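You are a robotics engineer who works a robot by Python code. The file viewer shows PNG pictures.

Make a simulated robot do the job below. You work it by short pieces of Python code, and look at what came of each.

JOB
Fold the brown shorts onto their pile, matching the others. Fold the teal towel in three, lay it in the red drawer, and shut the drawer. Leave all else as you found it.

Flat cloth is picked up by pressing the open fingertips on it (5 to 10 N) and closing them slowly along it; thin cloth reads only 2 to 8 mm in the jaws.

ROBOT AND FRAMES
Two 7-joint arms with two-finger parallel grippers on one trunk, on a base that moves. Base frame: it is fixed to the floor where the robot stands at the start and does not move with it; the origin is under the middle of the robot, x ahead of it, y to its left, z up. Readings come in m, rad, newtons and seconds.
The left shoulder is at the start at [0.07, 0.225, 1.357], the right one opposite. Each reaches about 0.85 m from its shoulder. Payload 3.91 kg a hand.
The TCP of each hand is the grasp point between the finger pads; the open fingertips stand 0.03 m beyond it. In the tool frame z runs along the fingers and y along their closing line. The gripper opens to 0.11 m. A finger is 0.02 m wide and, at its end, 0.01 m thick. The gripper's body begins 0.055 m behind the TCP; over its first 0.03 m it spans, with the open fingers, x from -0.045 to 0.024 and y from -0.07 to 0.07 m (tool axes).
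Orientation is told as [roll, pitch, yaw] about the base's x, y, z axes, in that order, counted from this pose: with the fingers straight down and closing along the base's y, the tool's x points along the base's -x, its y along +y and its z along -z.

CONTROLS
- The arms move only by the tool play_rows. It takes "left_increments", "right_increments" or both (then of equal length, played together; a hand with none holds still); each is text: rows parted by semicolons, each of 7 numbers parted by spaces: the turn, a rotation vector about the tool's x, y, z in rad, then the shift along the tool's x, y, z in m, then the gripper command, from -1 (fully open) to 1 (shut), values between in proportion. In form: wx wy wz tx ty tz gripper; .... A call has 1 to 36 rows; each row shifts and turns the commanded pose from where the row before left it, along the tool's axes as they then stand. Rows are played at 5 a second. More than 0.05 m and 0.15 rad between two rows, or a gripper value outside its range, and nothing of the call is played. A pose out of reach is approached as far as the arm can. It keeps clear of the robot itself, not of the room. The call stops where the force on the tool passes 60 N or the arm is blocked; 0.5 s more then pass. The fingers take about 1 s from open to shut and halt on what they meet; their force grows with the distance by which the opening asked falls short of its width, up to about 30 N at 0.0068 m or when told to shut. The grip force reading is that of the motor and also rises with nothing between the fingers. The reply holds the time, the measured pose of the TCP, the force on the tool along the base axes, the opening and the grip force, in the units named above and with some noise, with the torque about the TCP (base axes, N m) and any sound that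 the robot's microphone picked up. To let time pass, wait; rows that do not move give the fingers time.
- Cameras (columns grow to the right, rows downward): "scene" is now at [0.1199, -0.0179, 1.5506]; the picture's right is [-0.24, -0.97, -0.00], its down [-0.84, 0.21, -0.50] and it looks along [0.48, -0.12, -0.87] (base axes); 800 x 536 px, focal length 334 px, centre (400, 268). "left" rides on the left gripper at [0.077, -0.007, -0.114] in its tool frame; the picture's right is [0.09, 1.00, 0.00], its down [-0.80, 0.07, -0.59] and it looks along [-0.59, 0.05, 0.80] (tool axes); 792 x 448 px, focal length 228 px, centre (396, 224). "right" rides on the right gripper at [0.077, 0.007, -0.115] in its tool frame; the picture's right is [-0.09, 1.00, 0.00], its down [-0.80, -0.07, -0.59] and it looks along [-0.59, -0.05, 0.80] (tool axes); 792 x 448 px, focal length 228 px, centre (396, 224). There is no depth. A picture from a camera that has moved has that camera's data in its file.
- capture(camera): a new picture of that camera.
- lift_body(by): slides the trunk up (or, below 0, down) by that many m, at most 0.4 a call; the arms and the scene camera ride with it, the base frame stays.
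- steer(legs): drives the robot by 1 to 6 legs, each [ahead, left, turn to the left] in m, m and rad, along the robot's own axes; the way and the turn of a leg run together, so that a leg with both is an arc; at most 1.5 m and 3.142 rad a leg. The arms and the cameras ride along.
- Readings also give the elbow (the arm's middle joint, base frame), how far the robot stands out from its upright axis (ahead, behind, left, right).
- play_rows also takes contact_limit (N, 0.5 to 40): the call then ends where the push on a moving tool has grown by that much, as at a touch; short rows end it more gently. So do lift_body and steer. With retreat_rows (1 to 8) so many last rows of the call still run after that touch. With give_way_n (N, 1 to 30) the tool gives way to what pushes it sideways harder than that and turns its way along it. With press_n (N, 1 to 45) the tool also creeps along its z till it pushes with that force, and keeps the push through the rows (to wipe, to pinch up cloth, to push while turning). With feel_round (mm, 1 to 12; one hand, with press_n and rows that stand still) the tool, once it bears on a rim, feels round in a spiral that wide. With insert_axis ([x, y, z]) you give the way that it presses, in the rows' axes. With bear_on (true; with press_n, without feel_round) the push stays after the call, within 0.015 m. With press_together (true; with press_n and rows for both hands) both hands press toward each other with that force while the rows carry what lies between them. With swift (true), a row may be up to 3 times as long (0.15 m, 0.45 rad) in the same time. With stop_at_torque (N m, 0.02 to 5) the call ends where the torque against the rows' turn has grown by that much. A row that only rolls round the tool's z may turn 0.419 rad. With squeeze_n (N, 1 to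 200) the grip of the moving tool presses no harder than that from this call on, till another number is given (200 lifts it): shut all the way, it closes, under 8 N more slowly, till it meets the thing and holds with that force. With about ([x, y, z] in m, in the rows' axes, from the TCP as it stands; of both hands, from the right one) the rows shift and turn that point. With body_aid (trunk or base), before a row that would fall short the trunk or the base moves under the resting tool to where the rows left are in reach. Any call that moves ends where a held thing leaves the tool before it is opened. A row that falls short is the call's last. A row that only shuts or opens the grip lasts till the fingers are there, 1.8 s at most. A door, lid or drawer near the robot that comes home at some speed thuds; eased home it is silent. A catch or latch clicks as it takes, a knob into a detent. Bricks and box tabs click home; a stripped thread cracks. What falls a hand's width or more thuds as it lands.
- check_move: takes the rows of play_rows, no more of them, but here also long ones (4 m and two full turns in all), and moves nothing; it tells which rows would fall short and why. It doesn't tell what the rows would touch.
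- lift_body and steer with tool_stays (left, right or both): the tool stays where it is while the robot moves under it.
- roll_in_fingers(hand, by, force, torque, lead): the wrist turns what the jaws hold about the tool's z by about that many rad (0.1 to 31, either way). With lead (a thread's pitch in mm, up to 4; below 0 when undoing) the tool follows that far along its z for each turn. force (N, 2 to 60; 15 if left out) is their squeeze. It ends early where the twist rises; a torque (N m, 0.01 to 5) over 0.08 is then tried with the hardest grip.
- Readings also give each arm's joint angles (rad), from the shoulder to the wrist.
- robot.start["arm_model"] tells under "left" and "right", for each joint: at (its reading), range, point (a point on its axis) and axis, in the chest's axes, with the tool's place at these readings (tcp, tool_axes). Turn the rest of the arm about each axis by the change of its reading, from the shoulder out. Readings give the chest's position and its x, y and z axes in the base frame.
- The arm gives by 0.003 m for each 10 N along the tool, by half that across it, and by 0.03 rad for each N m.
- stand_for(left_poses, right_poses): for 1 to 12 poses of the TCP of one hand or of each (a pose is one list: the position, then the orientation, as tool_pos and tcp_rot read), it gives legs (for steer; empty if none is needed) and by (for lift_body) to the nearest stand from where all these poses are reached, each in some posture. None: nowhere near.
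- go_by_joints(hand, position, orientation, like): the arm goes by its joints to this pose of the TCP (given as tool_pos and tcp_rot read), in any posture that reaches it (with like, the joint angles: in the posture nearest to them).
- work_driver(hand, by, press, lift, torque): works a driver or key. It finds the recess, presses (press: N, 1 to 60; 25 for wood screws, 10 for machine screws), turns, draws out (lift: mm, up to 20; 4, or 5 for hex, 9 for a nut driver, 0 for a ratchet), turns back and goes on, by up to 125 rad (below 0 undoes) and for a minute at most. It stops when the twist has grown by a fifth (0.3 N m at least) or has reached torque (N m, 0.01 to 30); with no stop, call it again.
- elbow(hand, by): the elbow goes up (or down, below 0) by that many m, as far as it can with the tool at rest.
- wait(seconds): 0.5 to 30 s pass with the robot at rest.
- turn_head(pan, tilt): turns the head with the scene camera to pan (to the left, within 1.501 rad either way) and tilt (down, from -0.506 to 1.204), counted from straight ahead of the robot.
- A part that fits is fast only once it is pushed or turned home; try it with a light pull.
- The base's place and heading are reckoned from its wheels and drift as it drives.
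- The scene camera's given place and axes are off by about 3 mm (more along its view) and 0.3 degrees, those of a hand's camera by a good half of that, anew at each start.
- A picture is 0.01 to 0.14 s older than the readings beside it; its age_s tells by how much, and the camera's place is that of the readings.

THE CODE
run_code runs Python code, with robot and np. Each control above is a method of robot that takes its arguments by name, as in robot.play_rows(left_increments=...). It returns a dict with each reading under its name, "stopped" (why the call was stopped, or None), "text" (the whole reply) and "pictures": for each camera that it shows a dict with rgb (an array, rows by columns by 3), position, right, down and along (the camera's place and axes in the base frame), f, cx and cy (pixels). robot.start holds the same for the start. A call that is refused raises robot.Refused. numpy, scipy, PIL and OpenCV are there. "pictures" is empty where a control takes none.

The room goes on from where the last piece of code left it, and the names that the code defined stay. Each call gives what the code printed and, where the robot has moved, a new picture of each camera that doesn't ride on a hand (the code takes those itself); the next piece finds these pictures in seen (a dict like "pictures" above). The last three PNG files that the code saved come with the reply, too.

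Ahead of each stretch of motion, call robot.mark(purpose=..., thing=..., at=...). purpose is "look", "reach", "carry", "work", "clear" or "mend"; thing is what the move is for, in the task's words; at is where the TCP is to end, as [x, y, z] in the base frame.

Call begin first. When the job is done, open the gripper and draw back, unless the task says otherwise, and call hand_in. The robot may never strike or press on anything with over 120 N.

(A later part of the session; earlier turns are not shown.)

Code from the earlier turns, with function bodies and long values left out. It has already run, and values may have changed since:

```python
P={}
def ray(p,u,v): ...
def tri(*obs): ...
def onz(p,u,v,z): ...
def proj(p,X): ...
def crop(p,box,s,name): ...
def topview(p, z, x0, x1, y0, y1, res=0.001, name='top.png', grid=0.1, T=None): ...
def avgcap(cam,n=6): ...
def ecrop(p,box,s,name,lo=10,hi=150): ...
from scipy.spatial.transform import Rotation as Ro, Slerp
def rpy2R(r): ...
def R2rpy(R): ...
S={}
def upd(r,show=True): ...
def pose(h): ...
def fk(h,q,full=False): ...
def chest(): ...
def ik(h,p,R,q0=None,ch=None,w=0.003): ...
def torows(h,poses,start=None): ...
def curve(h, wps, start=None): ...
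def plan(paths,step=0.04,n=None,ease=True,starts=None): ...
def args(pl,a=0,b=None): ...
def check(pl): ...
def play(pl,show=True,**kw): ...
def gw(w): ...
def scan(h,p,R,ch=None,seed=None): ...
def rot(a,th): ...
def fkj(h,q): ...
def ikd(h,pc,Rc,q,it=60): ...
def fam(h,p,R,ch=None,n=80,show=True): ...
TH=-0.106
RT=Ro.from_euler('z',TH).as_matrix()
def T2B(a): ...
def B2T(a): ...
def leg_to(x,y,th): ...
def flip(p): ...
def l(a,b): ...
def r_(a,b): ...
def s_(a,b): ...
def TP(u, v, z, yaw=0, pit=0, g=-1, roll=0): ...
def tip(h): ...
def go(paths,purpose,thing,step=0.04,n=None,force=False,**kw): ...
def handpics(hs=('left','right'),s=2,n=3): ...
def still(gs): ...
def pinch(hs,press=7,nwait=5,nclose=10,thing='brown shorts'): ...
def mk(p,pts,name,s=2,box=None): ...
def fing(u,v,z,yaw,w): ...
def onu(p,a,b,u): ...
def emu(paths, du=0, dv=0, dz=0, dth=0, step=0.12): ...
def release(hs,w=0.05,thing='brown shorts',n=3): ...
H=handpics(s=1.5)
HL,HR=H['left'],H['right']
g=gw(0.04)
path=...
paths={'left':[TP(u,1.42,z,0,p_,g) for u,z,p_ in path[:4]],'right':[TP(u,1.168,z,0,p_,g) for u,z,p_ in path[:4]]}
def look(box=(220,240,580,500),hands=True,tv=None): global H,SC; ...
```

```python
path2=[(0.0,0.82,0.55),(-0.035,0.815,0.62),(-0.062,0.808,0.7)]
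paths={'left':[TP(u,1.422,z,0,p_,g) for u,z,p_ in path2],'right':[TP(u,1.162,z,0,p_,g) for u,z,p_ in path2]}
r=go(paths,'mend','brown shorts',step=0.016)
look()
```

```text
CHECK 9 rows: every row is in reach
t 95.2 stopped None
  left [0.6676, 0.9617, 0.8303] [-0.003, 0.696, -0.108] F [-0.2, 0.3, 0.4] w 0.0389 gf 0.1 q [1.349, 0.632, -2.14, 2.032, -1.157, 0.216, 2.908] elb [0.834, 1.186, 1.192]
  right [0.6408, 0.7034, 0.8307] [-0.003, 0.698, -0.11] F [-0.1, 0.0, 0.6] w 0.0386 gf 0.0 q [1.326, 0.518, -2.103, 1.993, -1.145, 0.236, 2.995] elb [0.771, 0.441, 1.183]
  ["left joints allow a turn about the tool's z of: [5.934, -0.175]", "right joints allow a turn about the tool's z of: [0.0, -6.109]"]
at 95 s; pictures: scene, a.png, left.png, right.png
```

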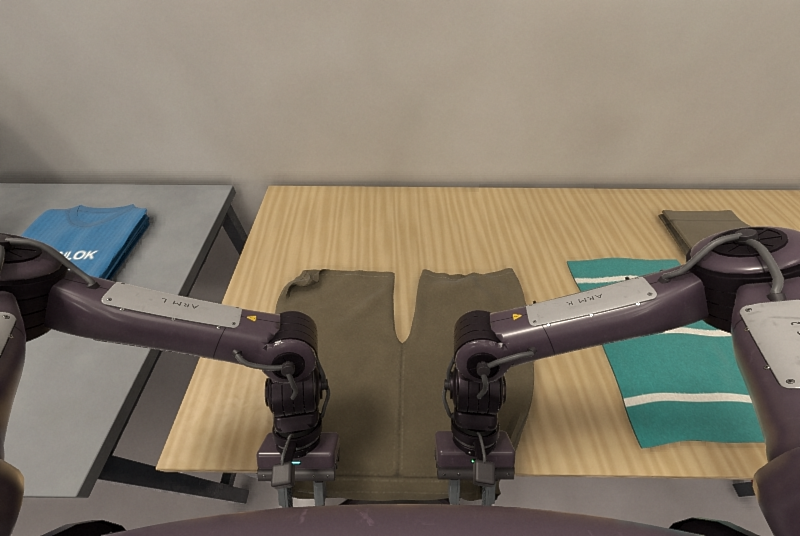

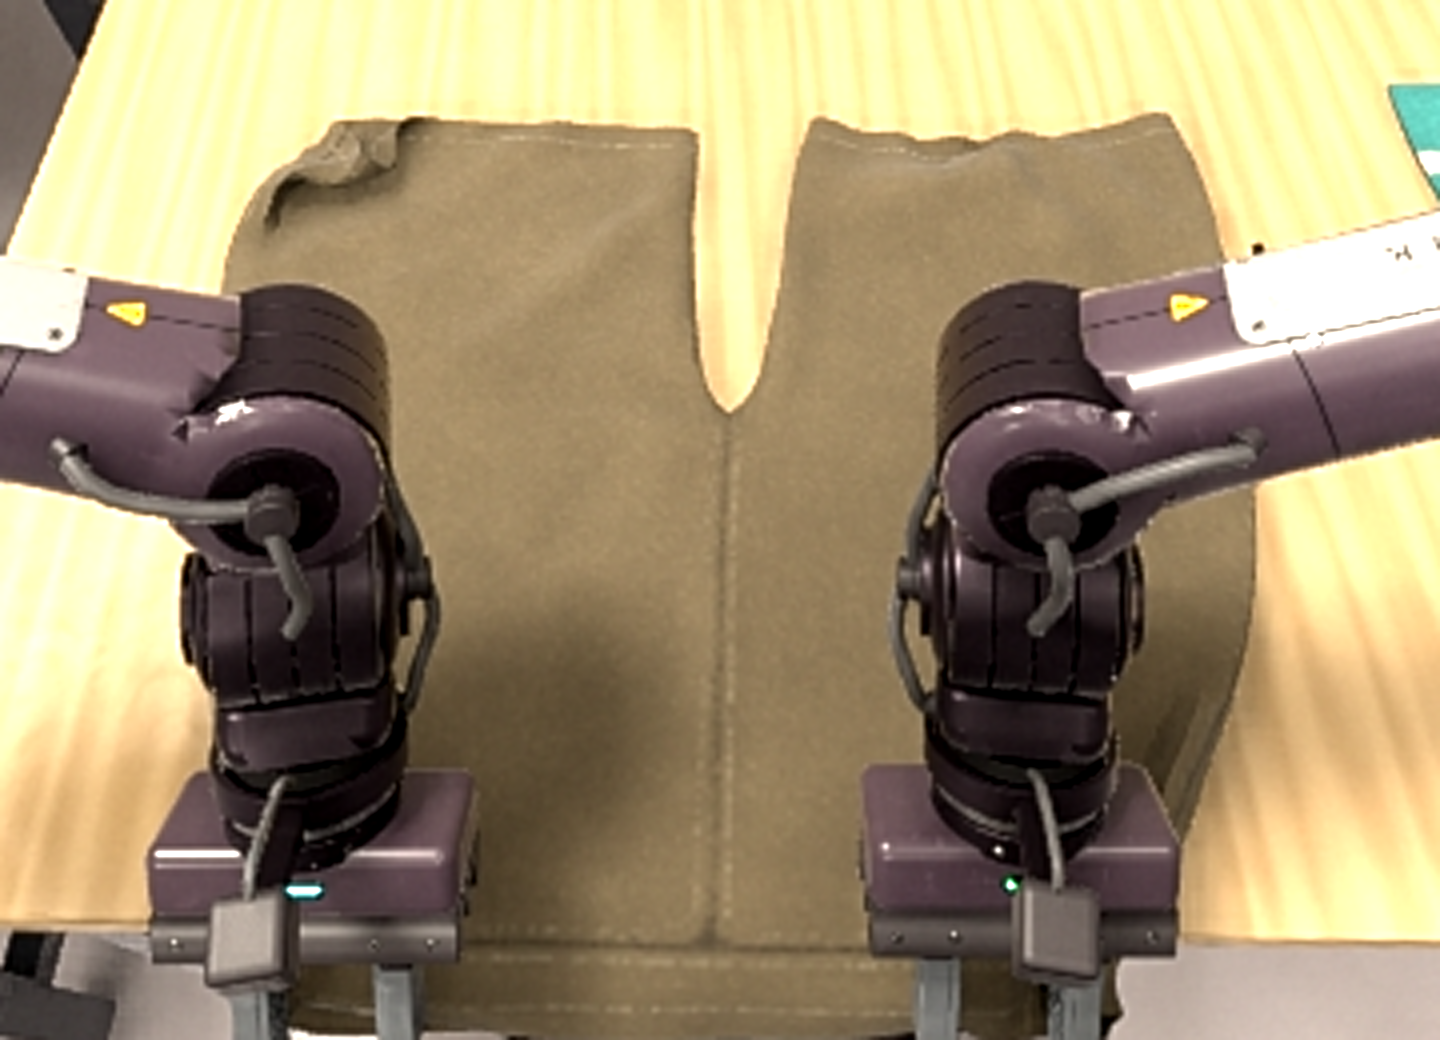

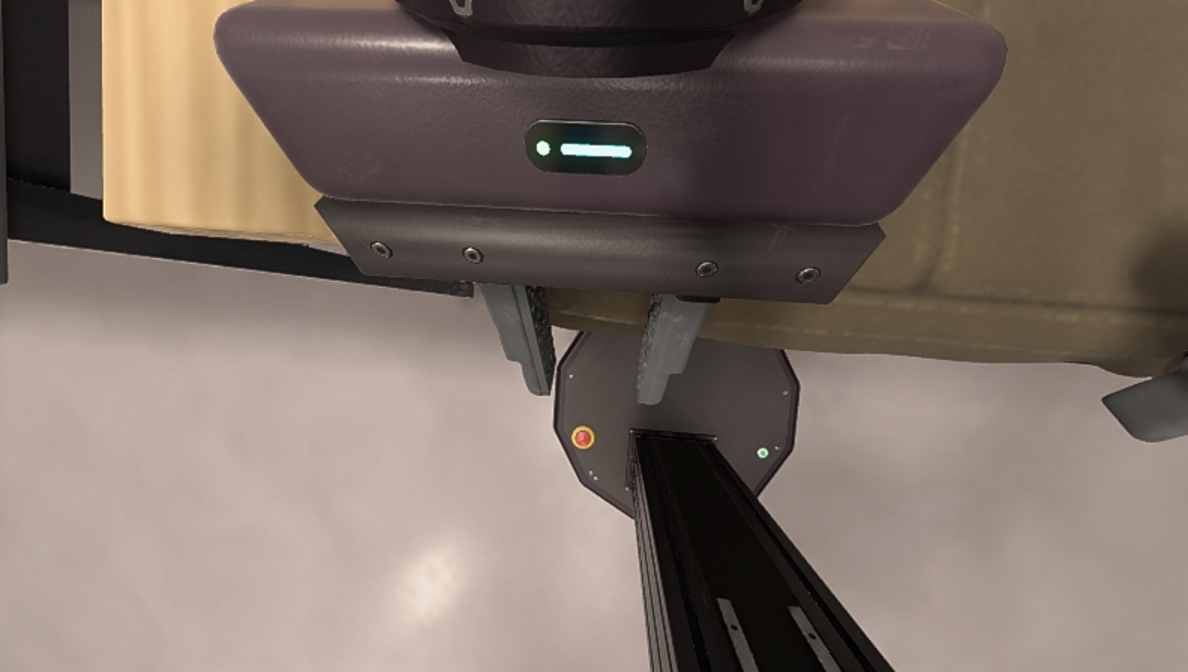

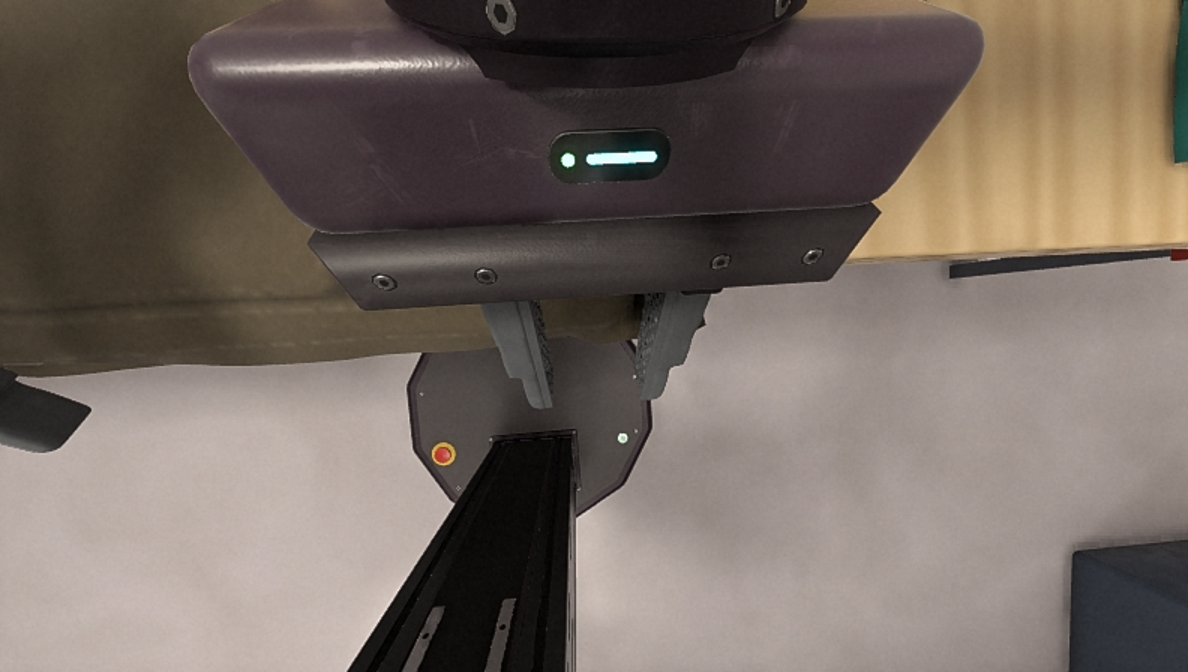

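```python
bT=B2T([*S['robot x, y, heading'][:2],0]);print(bT)
for z in (0,0.2,0.4): print('box corner',B2T(onz(H['right'],1075/1.5,552/1.5,z)).round(2),B2T(onz(H['right'],1070/1.5,670/1.5,z)).round(2),B2T(onz(H['right'],1187/1.5,540/1.5,z)).round(2))
topview(SC,0.803,-0.1,0.55,0.9,1.7,0.0006,'top.png',T=T2B);
g=gw(0.05)
def foldpaths(shift):
    near=[TP(0.03,1.42,0.95,0.1,0.2),TP(0.02,1.47,0.87,0.3,0.1),TP(0.02,1.47,0.80,0.3,0.1),TP(0.02,1.45,0.90,0.2,0.1)]
    far=[TP(0.2,1.2,0.98,0.2,0.0),TP(0.385,1.545,0.88,0.1,-0.2),TP(0.385,1.545,0.80,0.1,-0.2),TP(0.385,1.46,0.96,0.1,-0.2)]
    near+=[TP(0.02,1.11+shift,0.90,-0.1,0.1),TP(0.02,1.085+shift,0.82,-0.3,0.1,roll=0.2),TP(0.02,1.05+shift,0.82,-0.3,0.1,roll=0.2)]
    far+=[TP(0.385,1.1+shift,0.96,0,-0.2),TP(0.385,0.995+shift,0.82,0,-0.2,roll=0.5),TP(0.385,0.96+shift,0.82,0,-0.2,roll=0.5)]
    return near,far
for dth,du,dv,sh in[(0.52,0,0,0.35),(0.52,-0.02,0.03,0.38),(0.35,-0.04,0.1,0.38),(0.7,0.02,-0.05,0.35)]:
    near,far=foldpaths(sh);print(dth,du,dv,sh);emu({'left':near,'right':far},du=du,dv=dv,dth=dth)
```

```text
[-0.21366118  1.27183277  0.        ]
box corner [-0.9  -0.39  0.  ] [-1.31 -0.38  0.  ] [-0.9  -0.79  0.  ]
box corner [-0.72 -0.07  0.2 ] [-1.04 -0.06  0.2 ] [-0.72 -0.38  0.2 ]
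box corner [-0.54  0.26  0.4 ] [-0.78  0.26  0.4 ] [-0.54  0.02  0.4 ]
0.52 0 0 0.35
EMU right hand would fall short: row 2 (row 2: joint 5, 7 at its end (1 is at the shoulder); short by 0.334 m and 0.192 rad; another posture of the arm reaches the last pose; with body_aid the robot looks for a place from which the rows are in reach)
0.52 -0.02 0.03 0.38
EMU every row is in reach
0.35 -0.04 0.1 0.38
EMU left hand would fall short: row 1, 2, 3, 4, 5 (row 1: joint 5, 7 at its end (1 is at the shoulder); short by 0.18 m and 0.349 rad; the last pose is in reach with the trunk moved by -0.2 m; with body_aid the robot looks for a place from which the rows are in reach)
0.7 0.02 -0.05 0.35
EMU right hand would fall short: row 1, 2, 5 (row 1: joint 5, 7 at its end (1 is at the shoulder); short by 0.207 m and 0.681 rad; another posture of the arm reaches the last pose; with body_aid the robot looks for a place from which the rows are in reach)
at 95 s; pictures: scene, top.png
```

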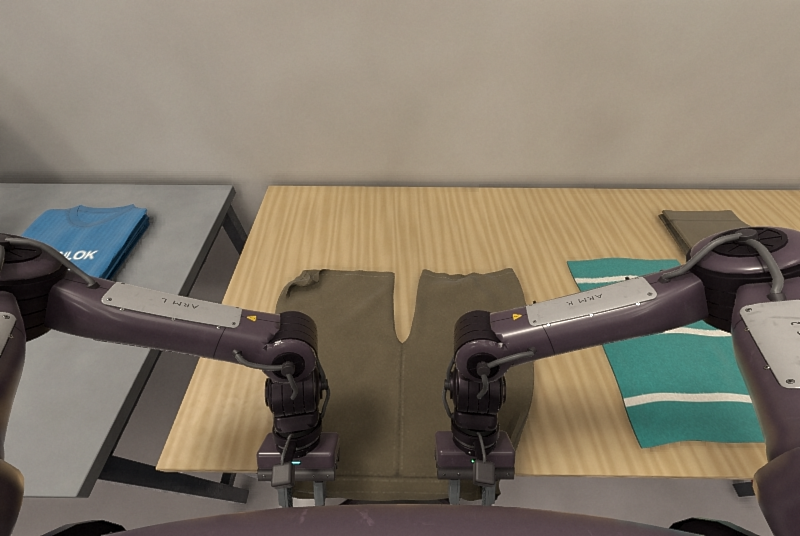

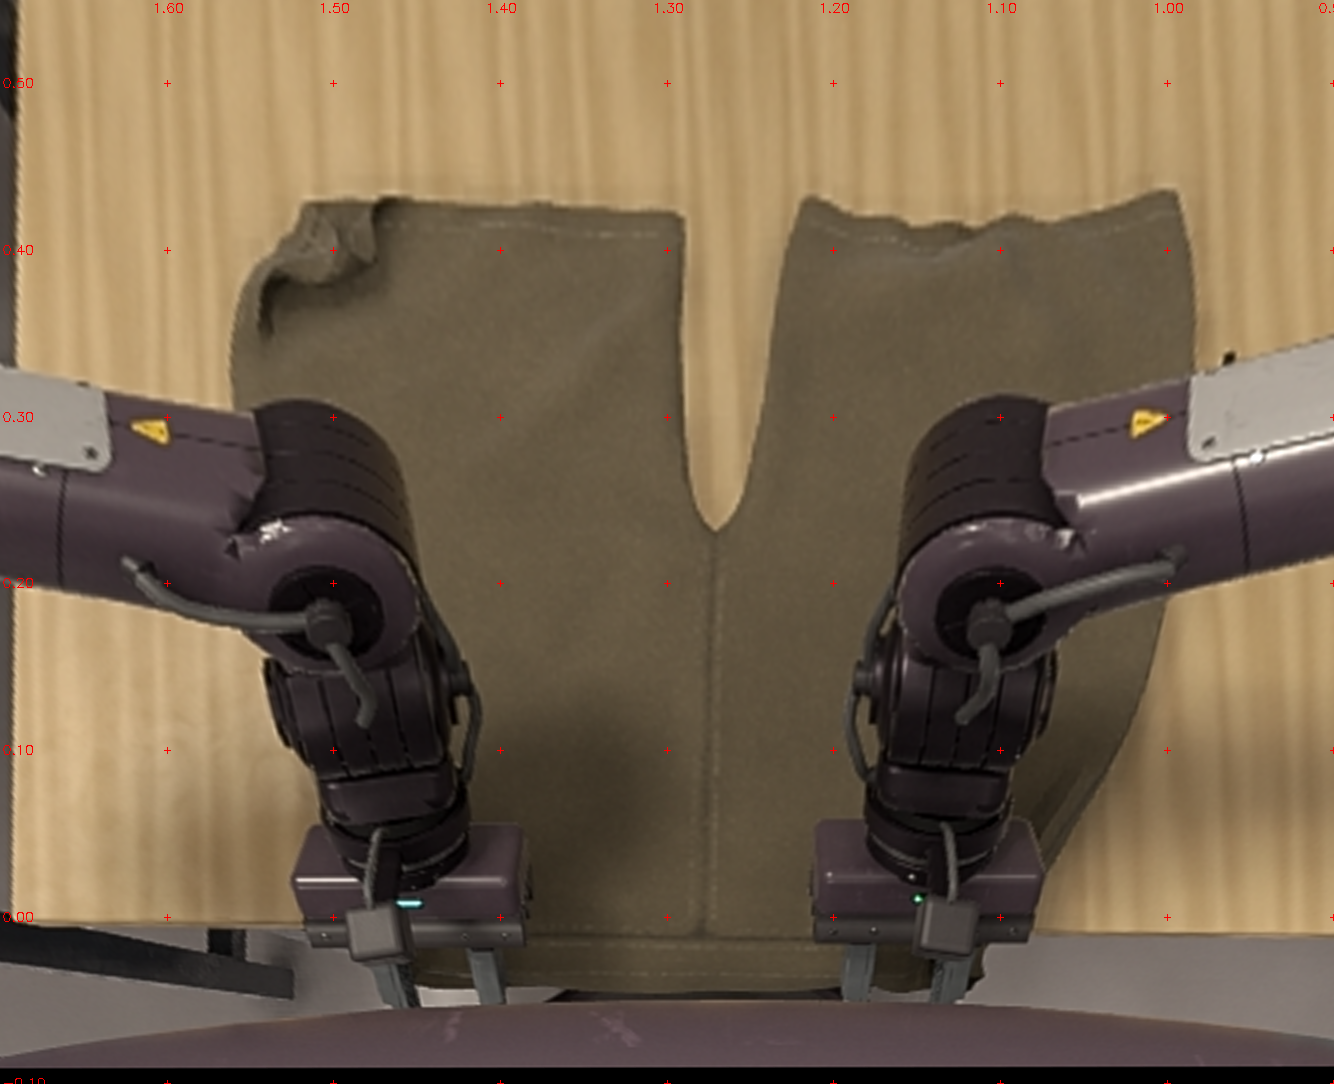

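```python
def pre(ws,du=0,dv=0,dz=0,dth=0):
    b=np.array([*S['robot x, y, heading'][:2],0]);Rz=Ro.from_euler('z',-dth).as_matrix();sh=RT@np.array([du,dv,dz])
    return [(b+Rz@(w[0]-sh-b),Rz@w[1],w[2]) for w in ws]
def drive(du,dv,dth,purpose,thing,hand='right',**kw):
    x,y,h=S['robot x, y, heading'];sh=RT@np.array([du,dv,0]);b=np.array([x,y,0])
    at=b+sh+Ro.from_euler('z',dth).as_matrix()@(pose(hand)[0]-b) if 'tool_stays' not in kw else pose(hand)[0]
    robot.mark(purpose=purpose,thing=thing,at=[float(a) for a in at])
    r=upd(robot.steer(legs=[leg_to(x+sh[0],y+sh[1],h+dth)],**kw));print('base',B2T([*r['robot x, y, heading'][:2],0]).round(3),round(r['robot x, y, heading'][2]-TH,3));return r
mv=dict(du=-0.02,dv=0.03,dth=0.52)
pl_={'left':[TP(-0.05,1.42,0.88,0,0.55,g)]+pre([TP(0.035,1.47,0.90,0.3,0.15,g)],**mv),'right':[TP(-0.03,1.16,0.89,0.1,0.55,g)]+pre([TP(0.37,1.54,0.91,0.15,-0.25,g)],**mv)}
check(plan({'left':pl_['left']+pre([TP(0.02,1.47,0.80,0.3,0.1,g)],**mv),'right':pl_['right']+pre([TP(0.385,1.545,0.80,0.15,-0.25,g)],**mv)}))
r=go(pl_,'reach','brown shorts')
if r and not r['stopped']:
    drive(**mv,purpose='reach',thing='brown shorts')
look(tv=(0.803,-0.1,0.55,0.9,1.7,0.0006))
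```

```text
CHECK 20 rows: left hand would fall short: row 4, 7 (row 4: joint 5, 7 at its end (1 is at the shoulder); short by 0.01 m and 0.052 rad; another posture of the arm reaches the last pose; with body_aid the robot looks for a place from which the rows are in reach)
right hand would fall short: row 3, 5 (row 3: joint 5, 7 at its end (1 is at the shoulder); short by 0.013 m and 0.035 rad; another posture of the arm reaches the last pose; with body_aid the robot looks for a place from which the rows are in reach)
CHECK 18 rows: left hand would fall short: row 4, 8 (row 4: joint 5, 7 at its end (1 is at the shoulder); short by 0.01 m and 0.035 rad; another posture of the arm reaches the last pose; with body_aid the robot looks for a place from which the rows are in reach)
right hand would fall short: row 3, 5, 7 (row 3: joint 5, 7 at its end (1 is at the shoulder); short by 0.012 m and 0.017 rad; another posture of the arm reaches the last pose; with body_aid the robot looks for a place from which the rows are in reach)
NOT PLAYED
at 95 s; pictures: scene, a.png, left.png, right.png
```

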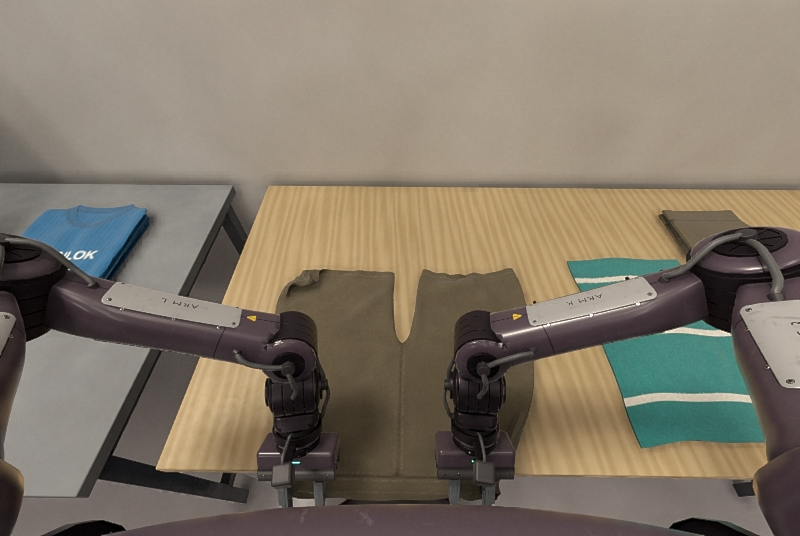

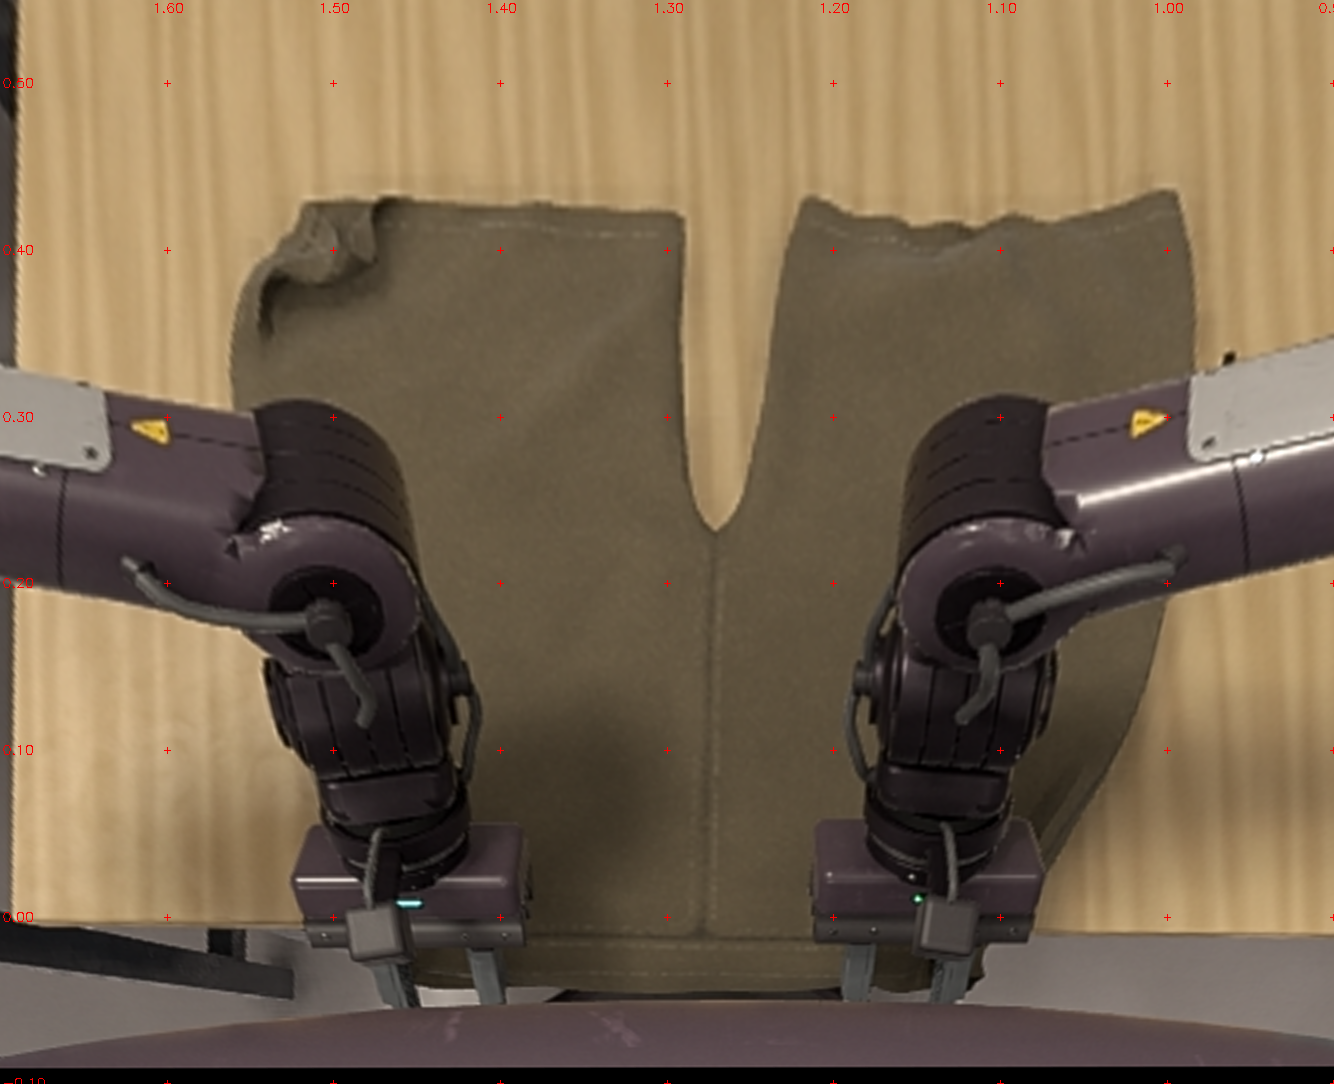

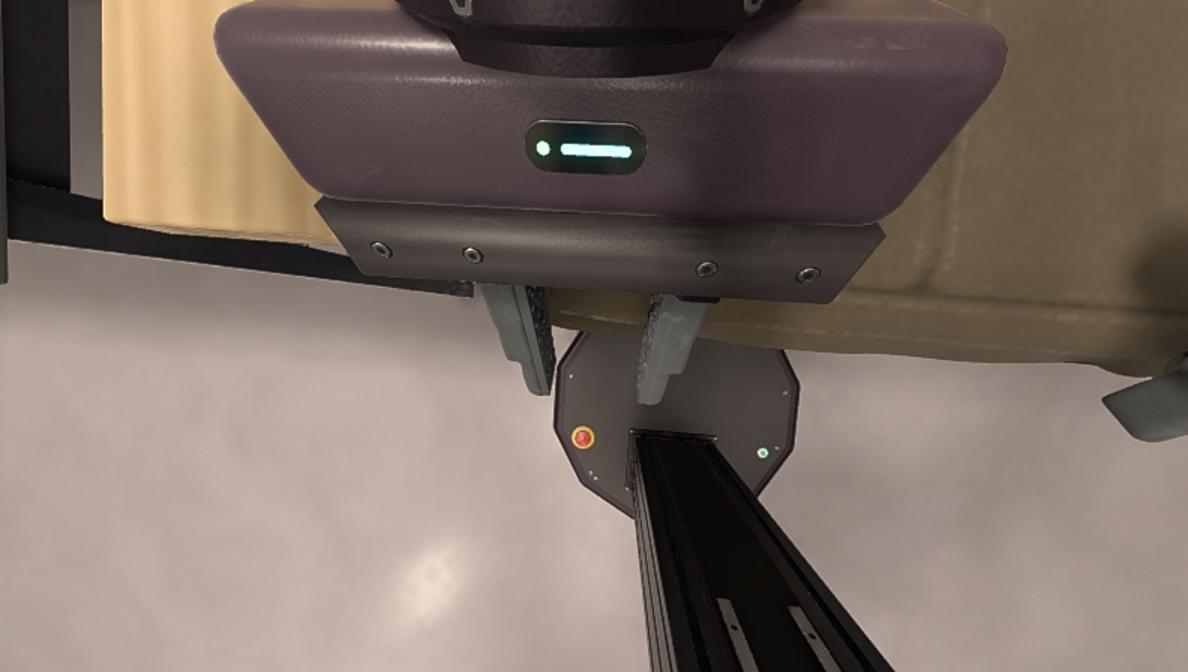

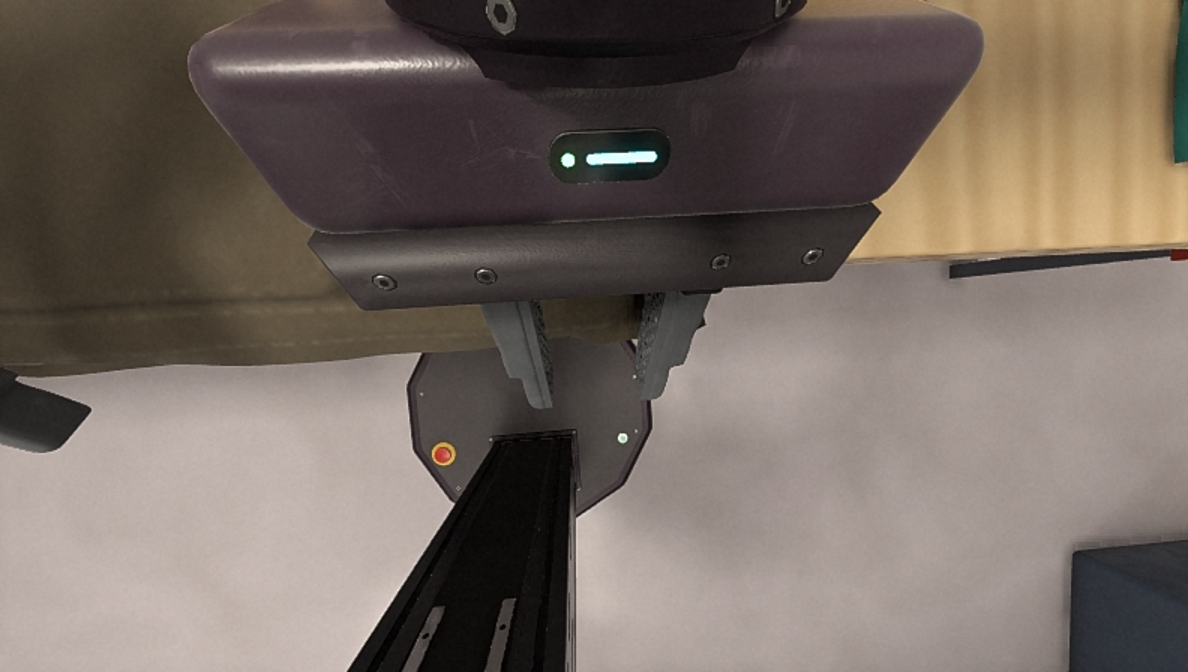

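```python
ok=False
for yw in (0.35,0.55):
    pl_={'left':[TP(-0.035,1.40,0.865,-yw,0.55,g)]+pre([TP(0.035,1.47,0.89,0.2,0.1,g)],**mv),'right':[TP(-0.02,1.16,0.87,yw,0.55,g)]+pre([TP(0.37,1.54,0.90,0.2,-0.25,g)],**mv)}
    if 'every row' in check(plan(pl_))['text']: ok=True;break
if ok:
    r=go(pl_,'reach','brown shorts')
    if r and not r['stopped']:
        drive(**mv,purpose='reach',thing='brown shorts')
    look(tv=(0.803,-0.1,0.55,0.9,1.7,0.0006))
```

```text
CHECK 18 rows: every row is in reach
CHECK 18 rows: every row is in reach
t 99.3 stopped None
  left [0.8023, 0.808, 0.9192] [0.0, 0.105, -0.422] F [-1.0, 0.4, -0.5] w 0.0499 gf 0.1 q [1.698, 0.199, -1.95, 1.977, -1.211, 0.077, 3.004] elb [0.874, 1.059, 1.289]
  right [1.1038, 0.6723, 0.9282] [0.0, -0.248, -0.429] F [0.1, -0.6, -1.6] w 0.0487 gf 0.1 q [1.656, 0.169, -2.025, 1.068, -1.14, 0.04, 2.838] elb [0.821, 0.537, 1.276]
  ["left joints allow a turn about the tool's z of: [5.411, 0.0]", "right joints allow a turn about the tool's z of: [0.349, -6.109]"]
t 101.6 stopped None
  left [0.7564, 1.0007, 0.9192] [-0.002, 0.105, 0.089] F [-0.7, -0.7, -0.2] w 0.0499 gf 0.0 q [1.698, 0.201, -1.95, 1.977, -1.211, 0.077, 3.004] elb [0.696, 1.254, 1.289]
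  right [1.0862, 1.0303, 0.9283] [0.0, -0.25, 0.082] F [0.4, -0.1, -0.8] w 0.0487 gf 0.1 q [1.656, 0.169, -2.025, 1.068, -1.138, 0.04, 2.836] elb [0.905, 0.774, 1.276]
base [-0.233  1.304  0.   ] 0.51
at 102 s; pictures: scene, a.png, left.png, right.png
```

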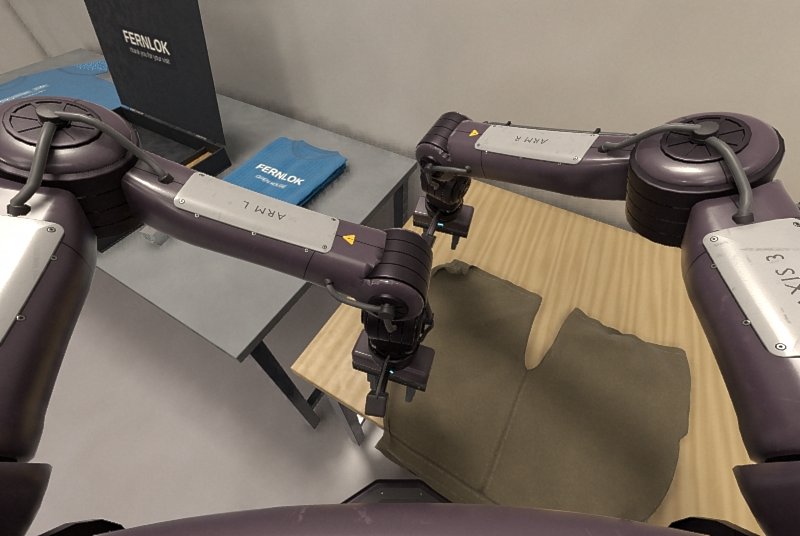

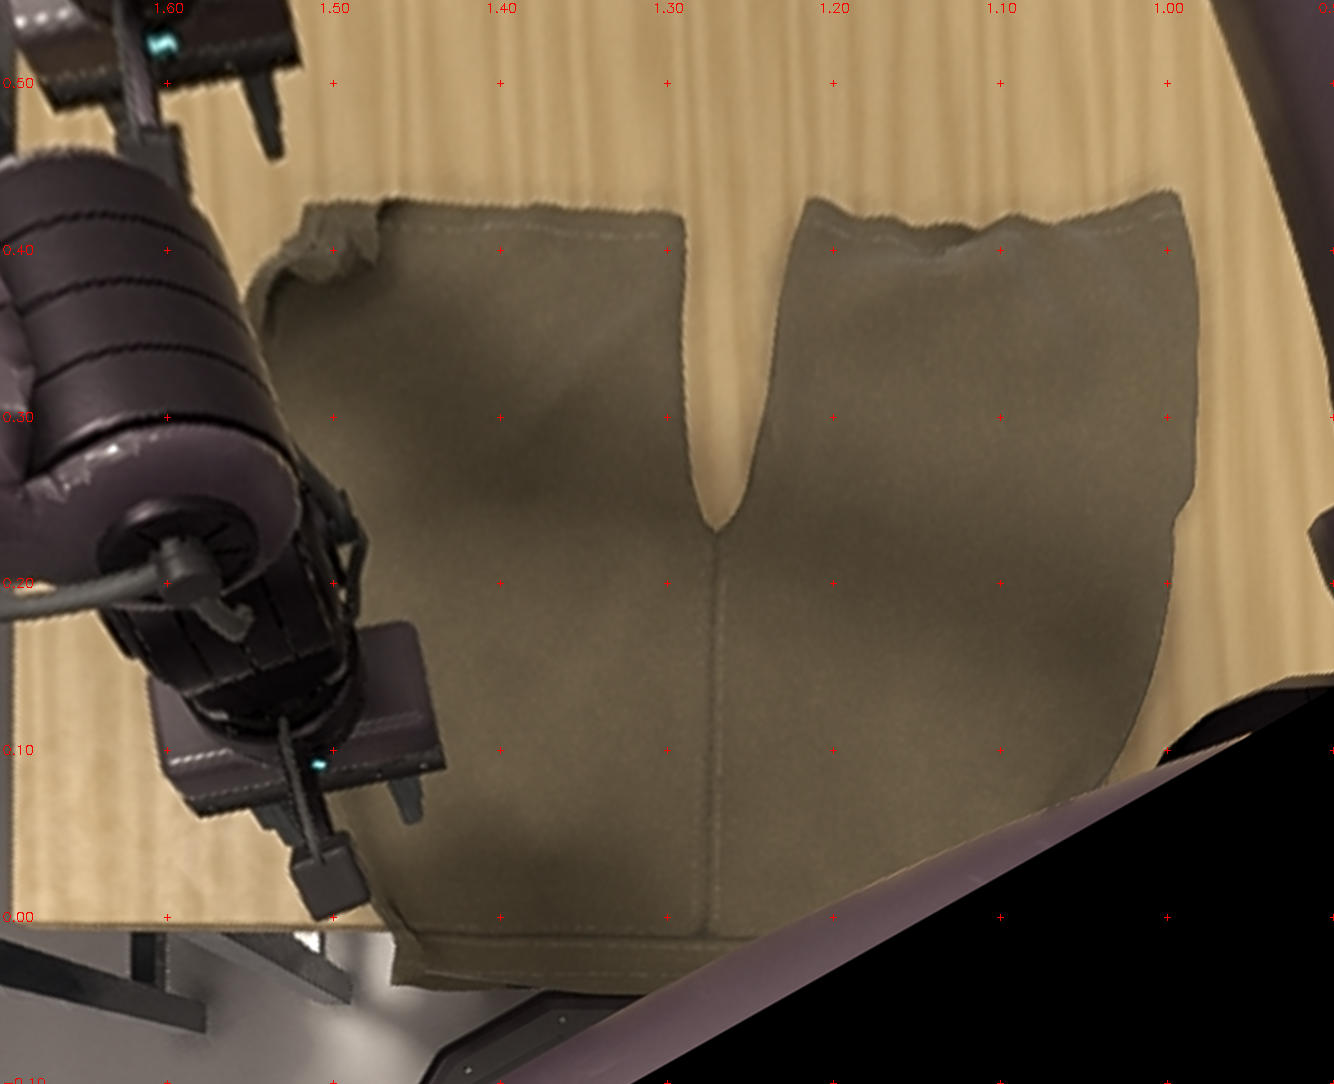

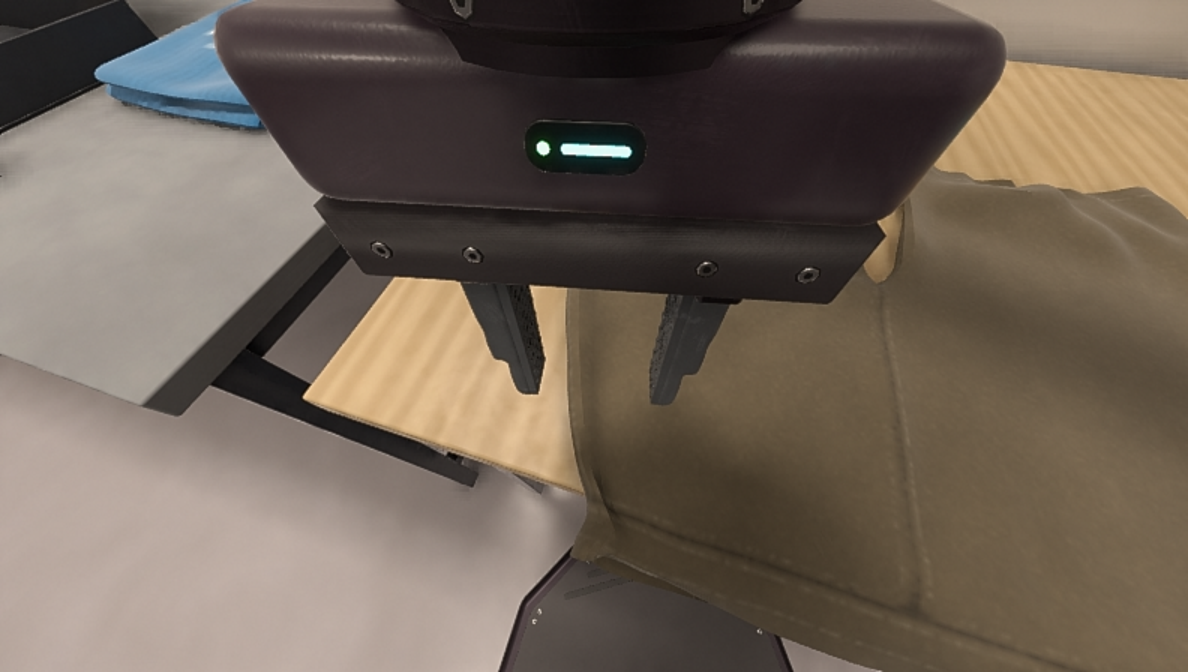

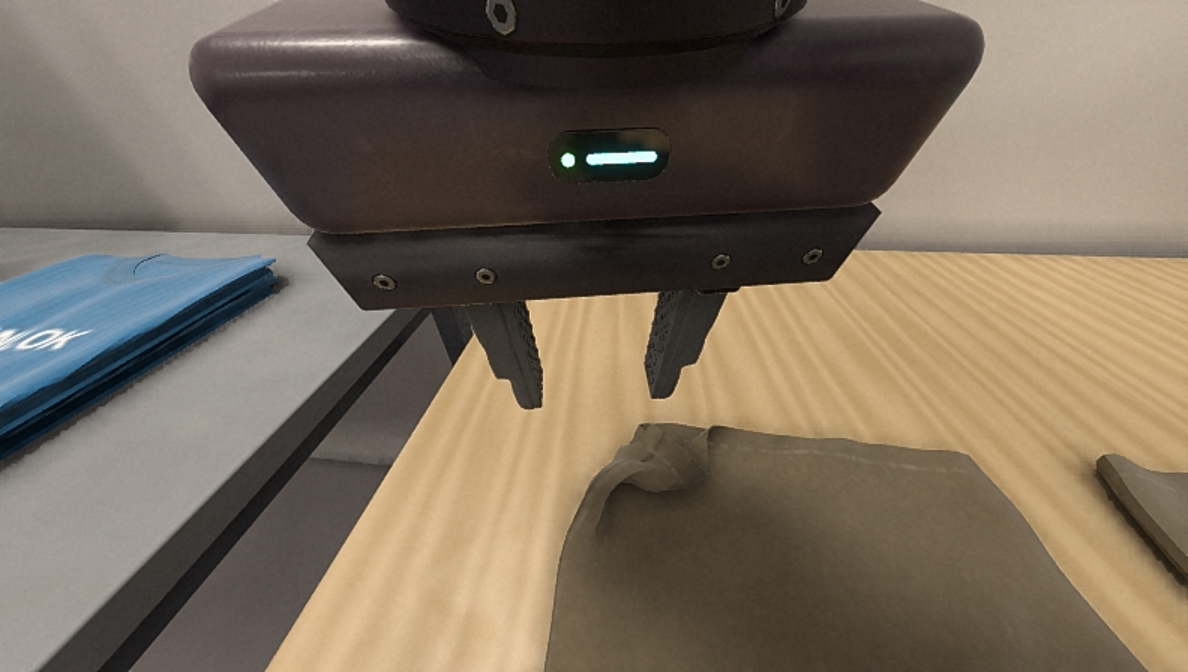

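```python
R5=flip(avgcap('right',8));L5=flip(avgcap('left',4))
ecrop(R5,(360,270,510,390),9,'a.png',20,150)
topview(R5,0.806,0.28,0.48,1.42,1.62,0.0002,'b.png',grid=0.02,T=T2B)
topview(L5,0.806,-0.08,0.12,1.36,1.56,0.0002,'c.png',grid=0.02,T=T2B);
```

```text
at 102 s; pictures: a.png, b.png, c.png
```

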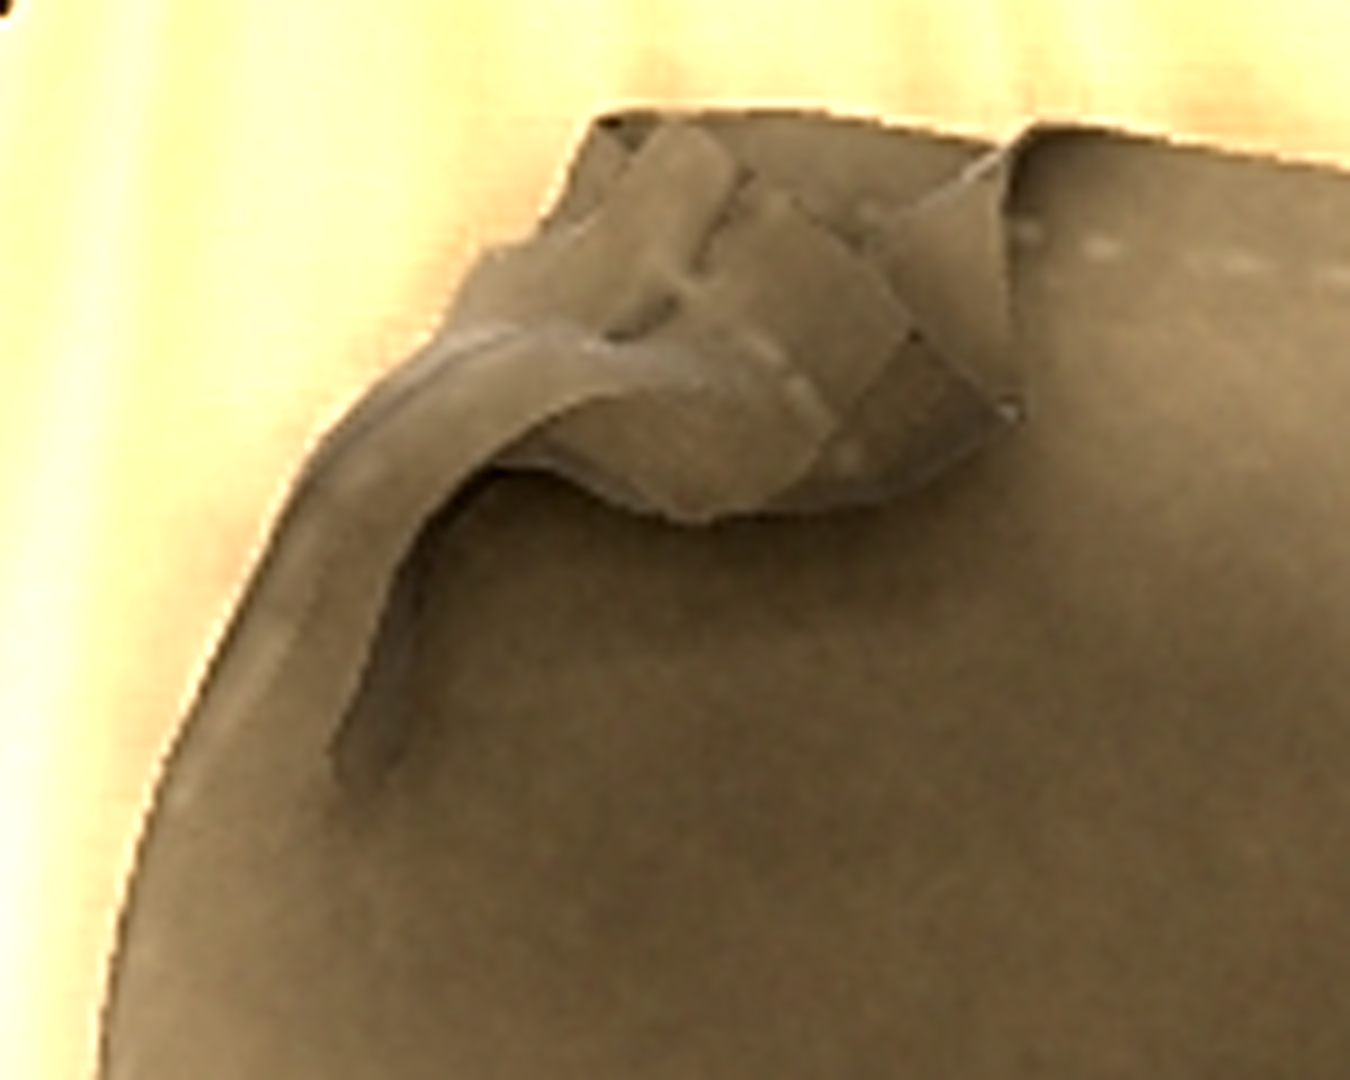

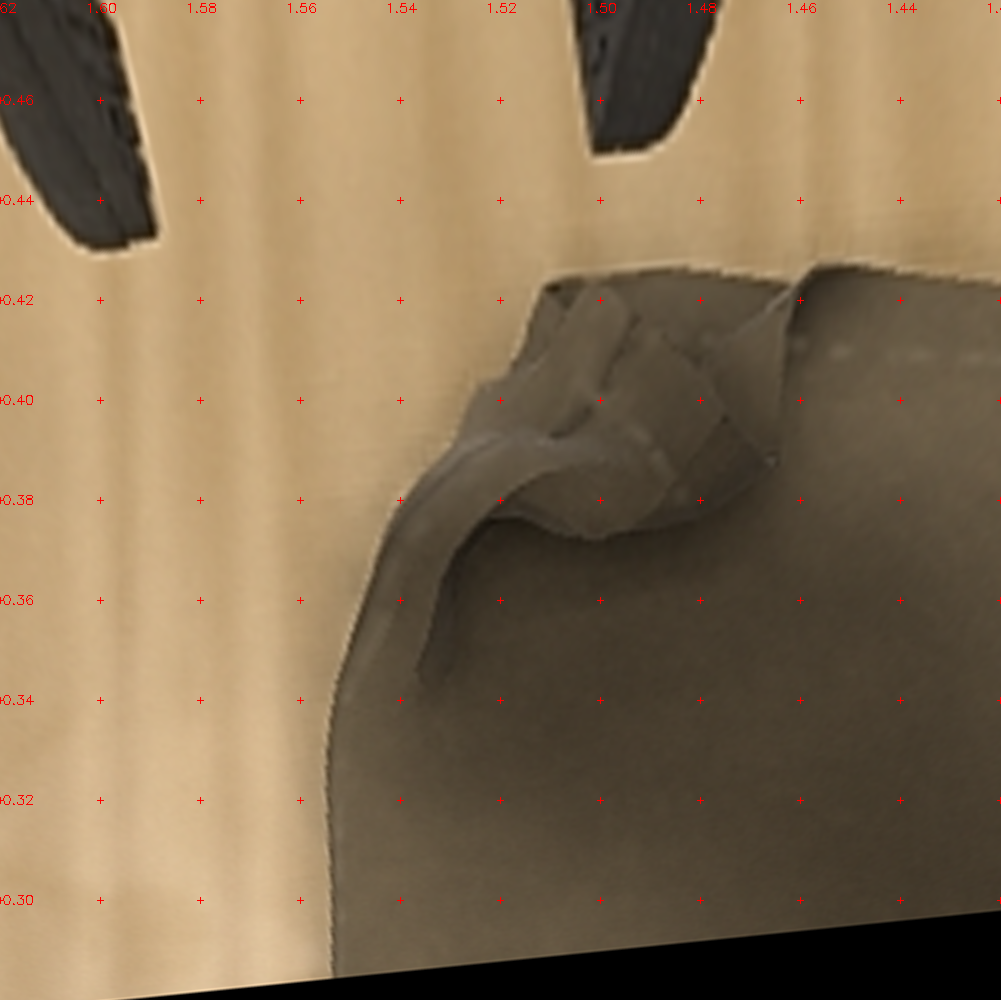

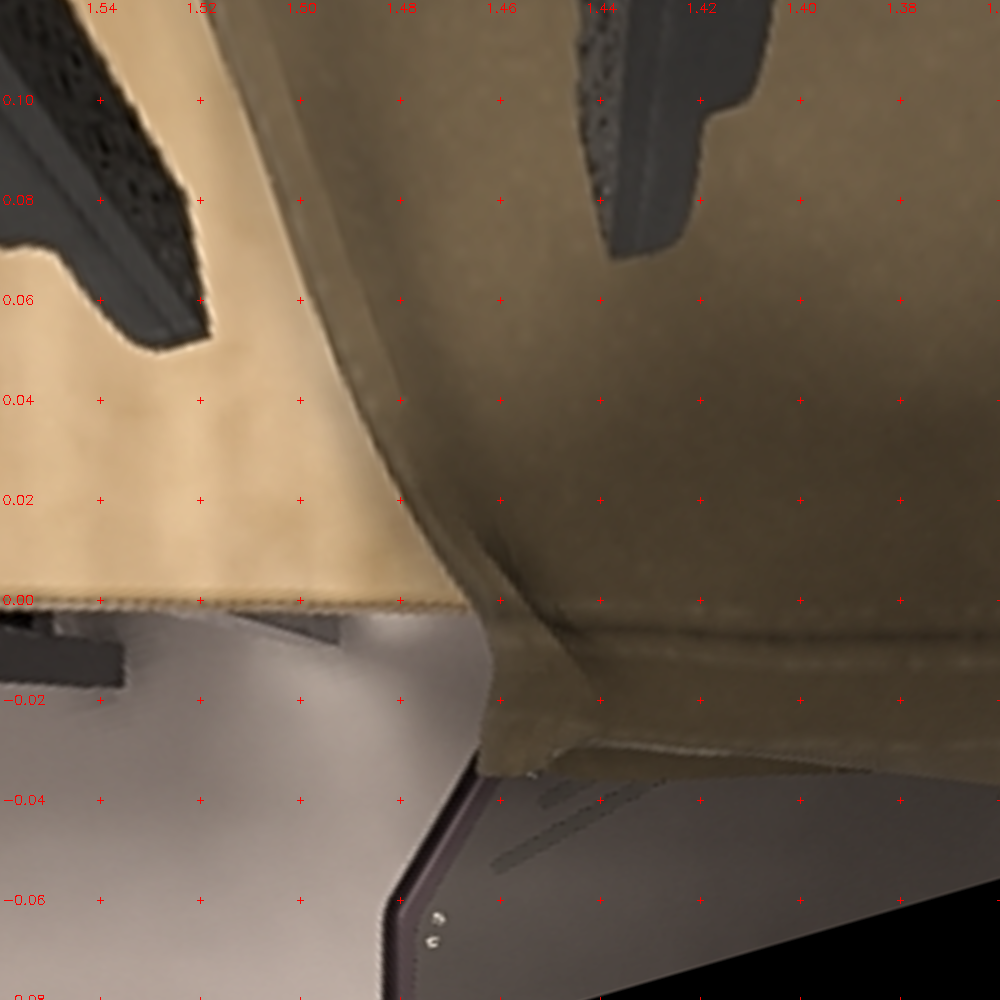

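```python
g2=gw(0.018)
paths={'right':[TP(0.345,1.47,0.85,0.55,-0.15,g2),TP(0.35,1.463,0.811,0.6,-0.15,g2),TP(0.385,1.50,0.810,0.6,-0.2,g2),TP(0.415,1.545,0.810,0.6,-0.25,g2),TP(0.43,1.575,0.815,0.55,-0.3,g2),TP(0.41,1.57,0.875,0.35,-0.3,g)],
       'left':[TP(0.025,1.468,0.87,0.22,0.1,g),TP(0.022,1.466,0.86,0.22,0.1,g),TP(0.022,1.466,0.855,0.22,0.1,g),TP(0.022,1.466,0.85,0.22,0.1,g),TP(0.022,1.466,0.845,0.22,0.1,g),TP(0.022,1.466,0.84,0.22,0.1,g)]}
r=go(paths,'mend','brown shorts',step=0.02)
look(tv=(0.803,-0.1,0.55,0.9,1.7,0.0006))
```

```text
CHECK 21 rows: every row is in reach
t 106.8 stopped None
  left [0.74, 0.9983, 0.8702] [0.002, 0.1, 0.117] F [0.8, -0.9, 0.3] w 0.0499 gf 0.0 q [1.546, 0.199, -1.988, 1.943, -1.199, -0.079, 2.998] elb [0.697, 1.255, 1.245]
  right [1.1244, 1.059, 0.9036] [0.002, -0.304, 0.25] F [0.8, -1.6, -1.5] w 0.0499 gf 0.0 q [1.56, 0.042, -2.065, 0.773, -1.025, 0.084, 2.564] elb [0.892, 0.809, 1.247]
  ["left joints allow a turn about the tool's z of: [5.061, 0.0]", "right joints allow a turn about the tool's z of: [3.316, -5.934]"]
at 107 s; pictures: scene, a.png, left.png, right.png
```

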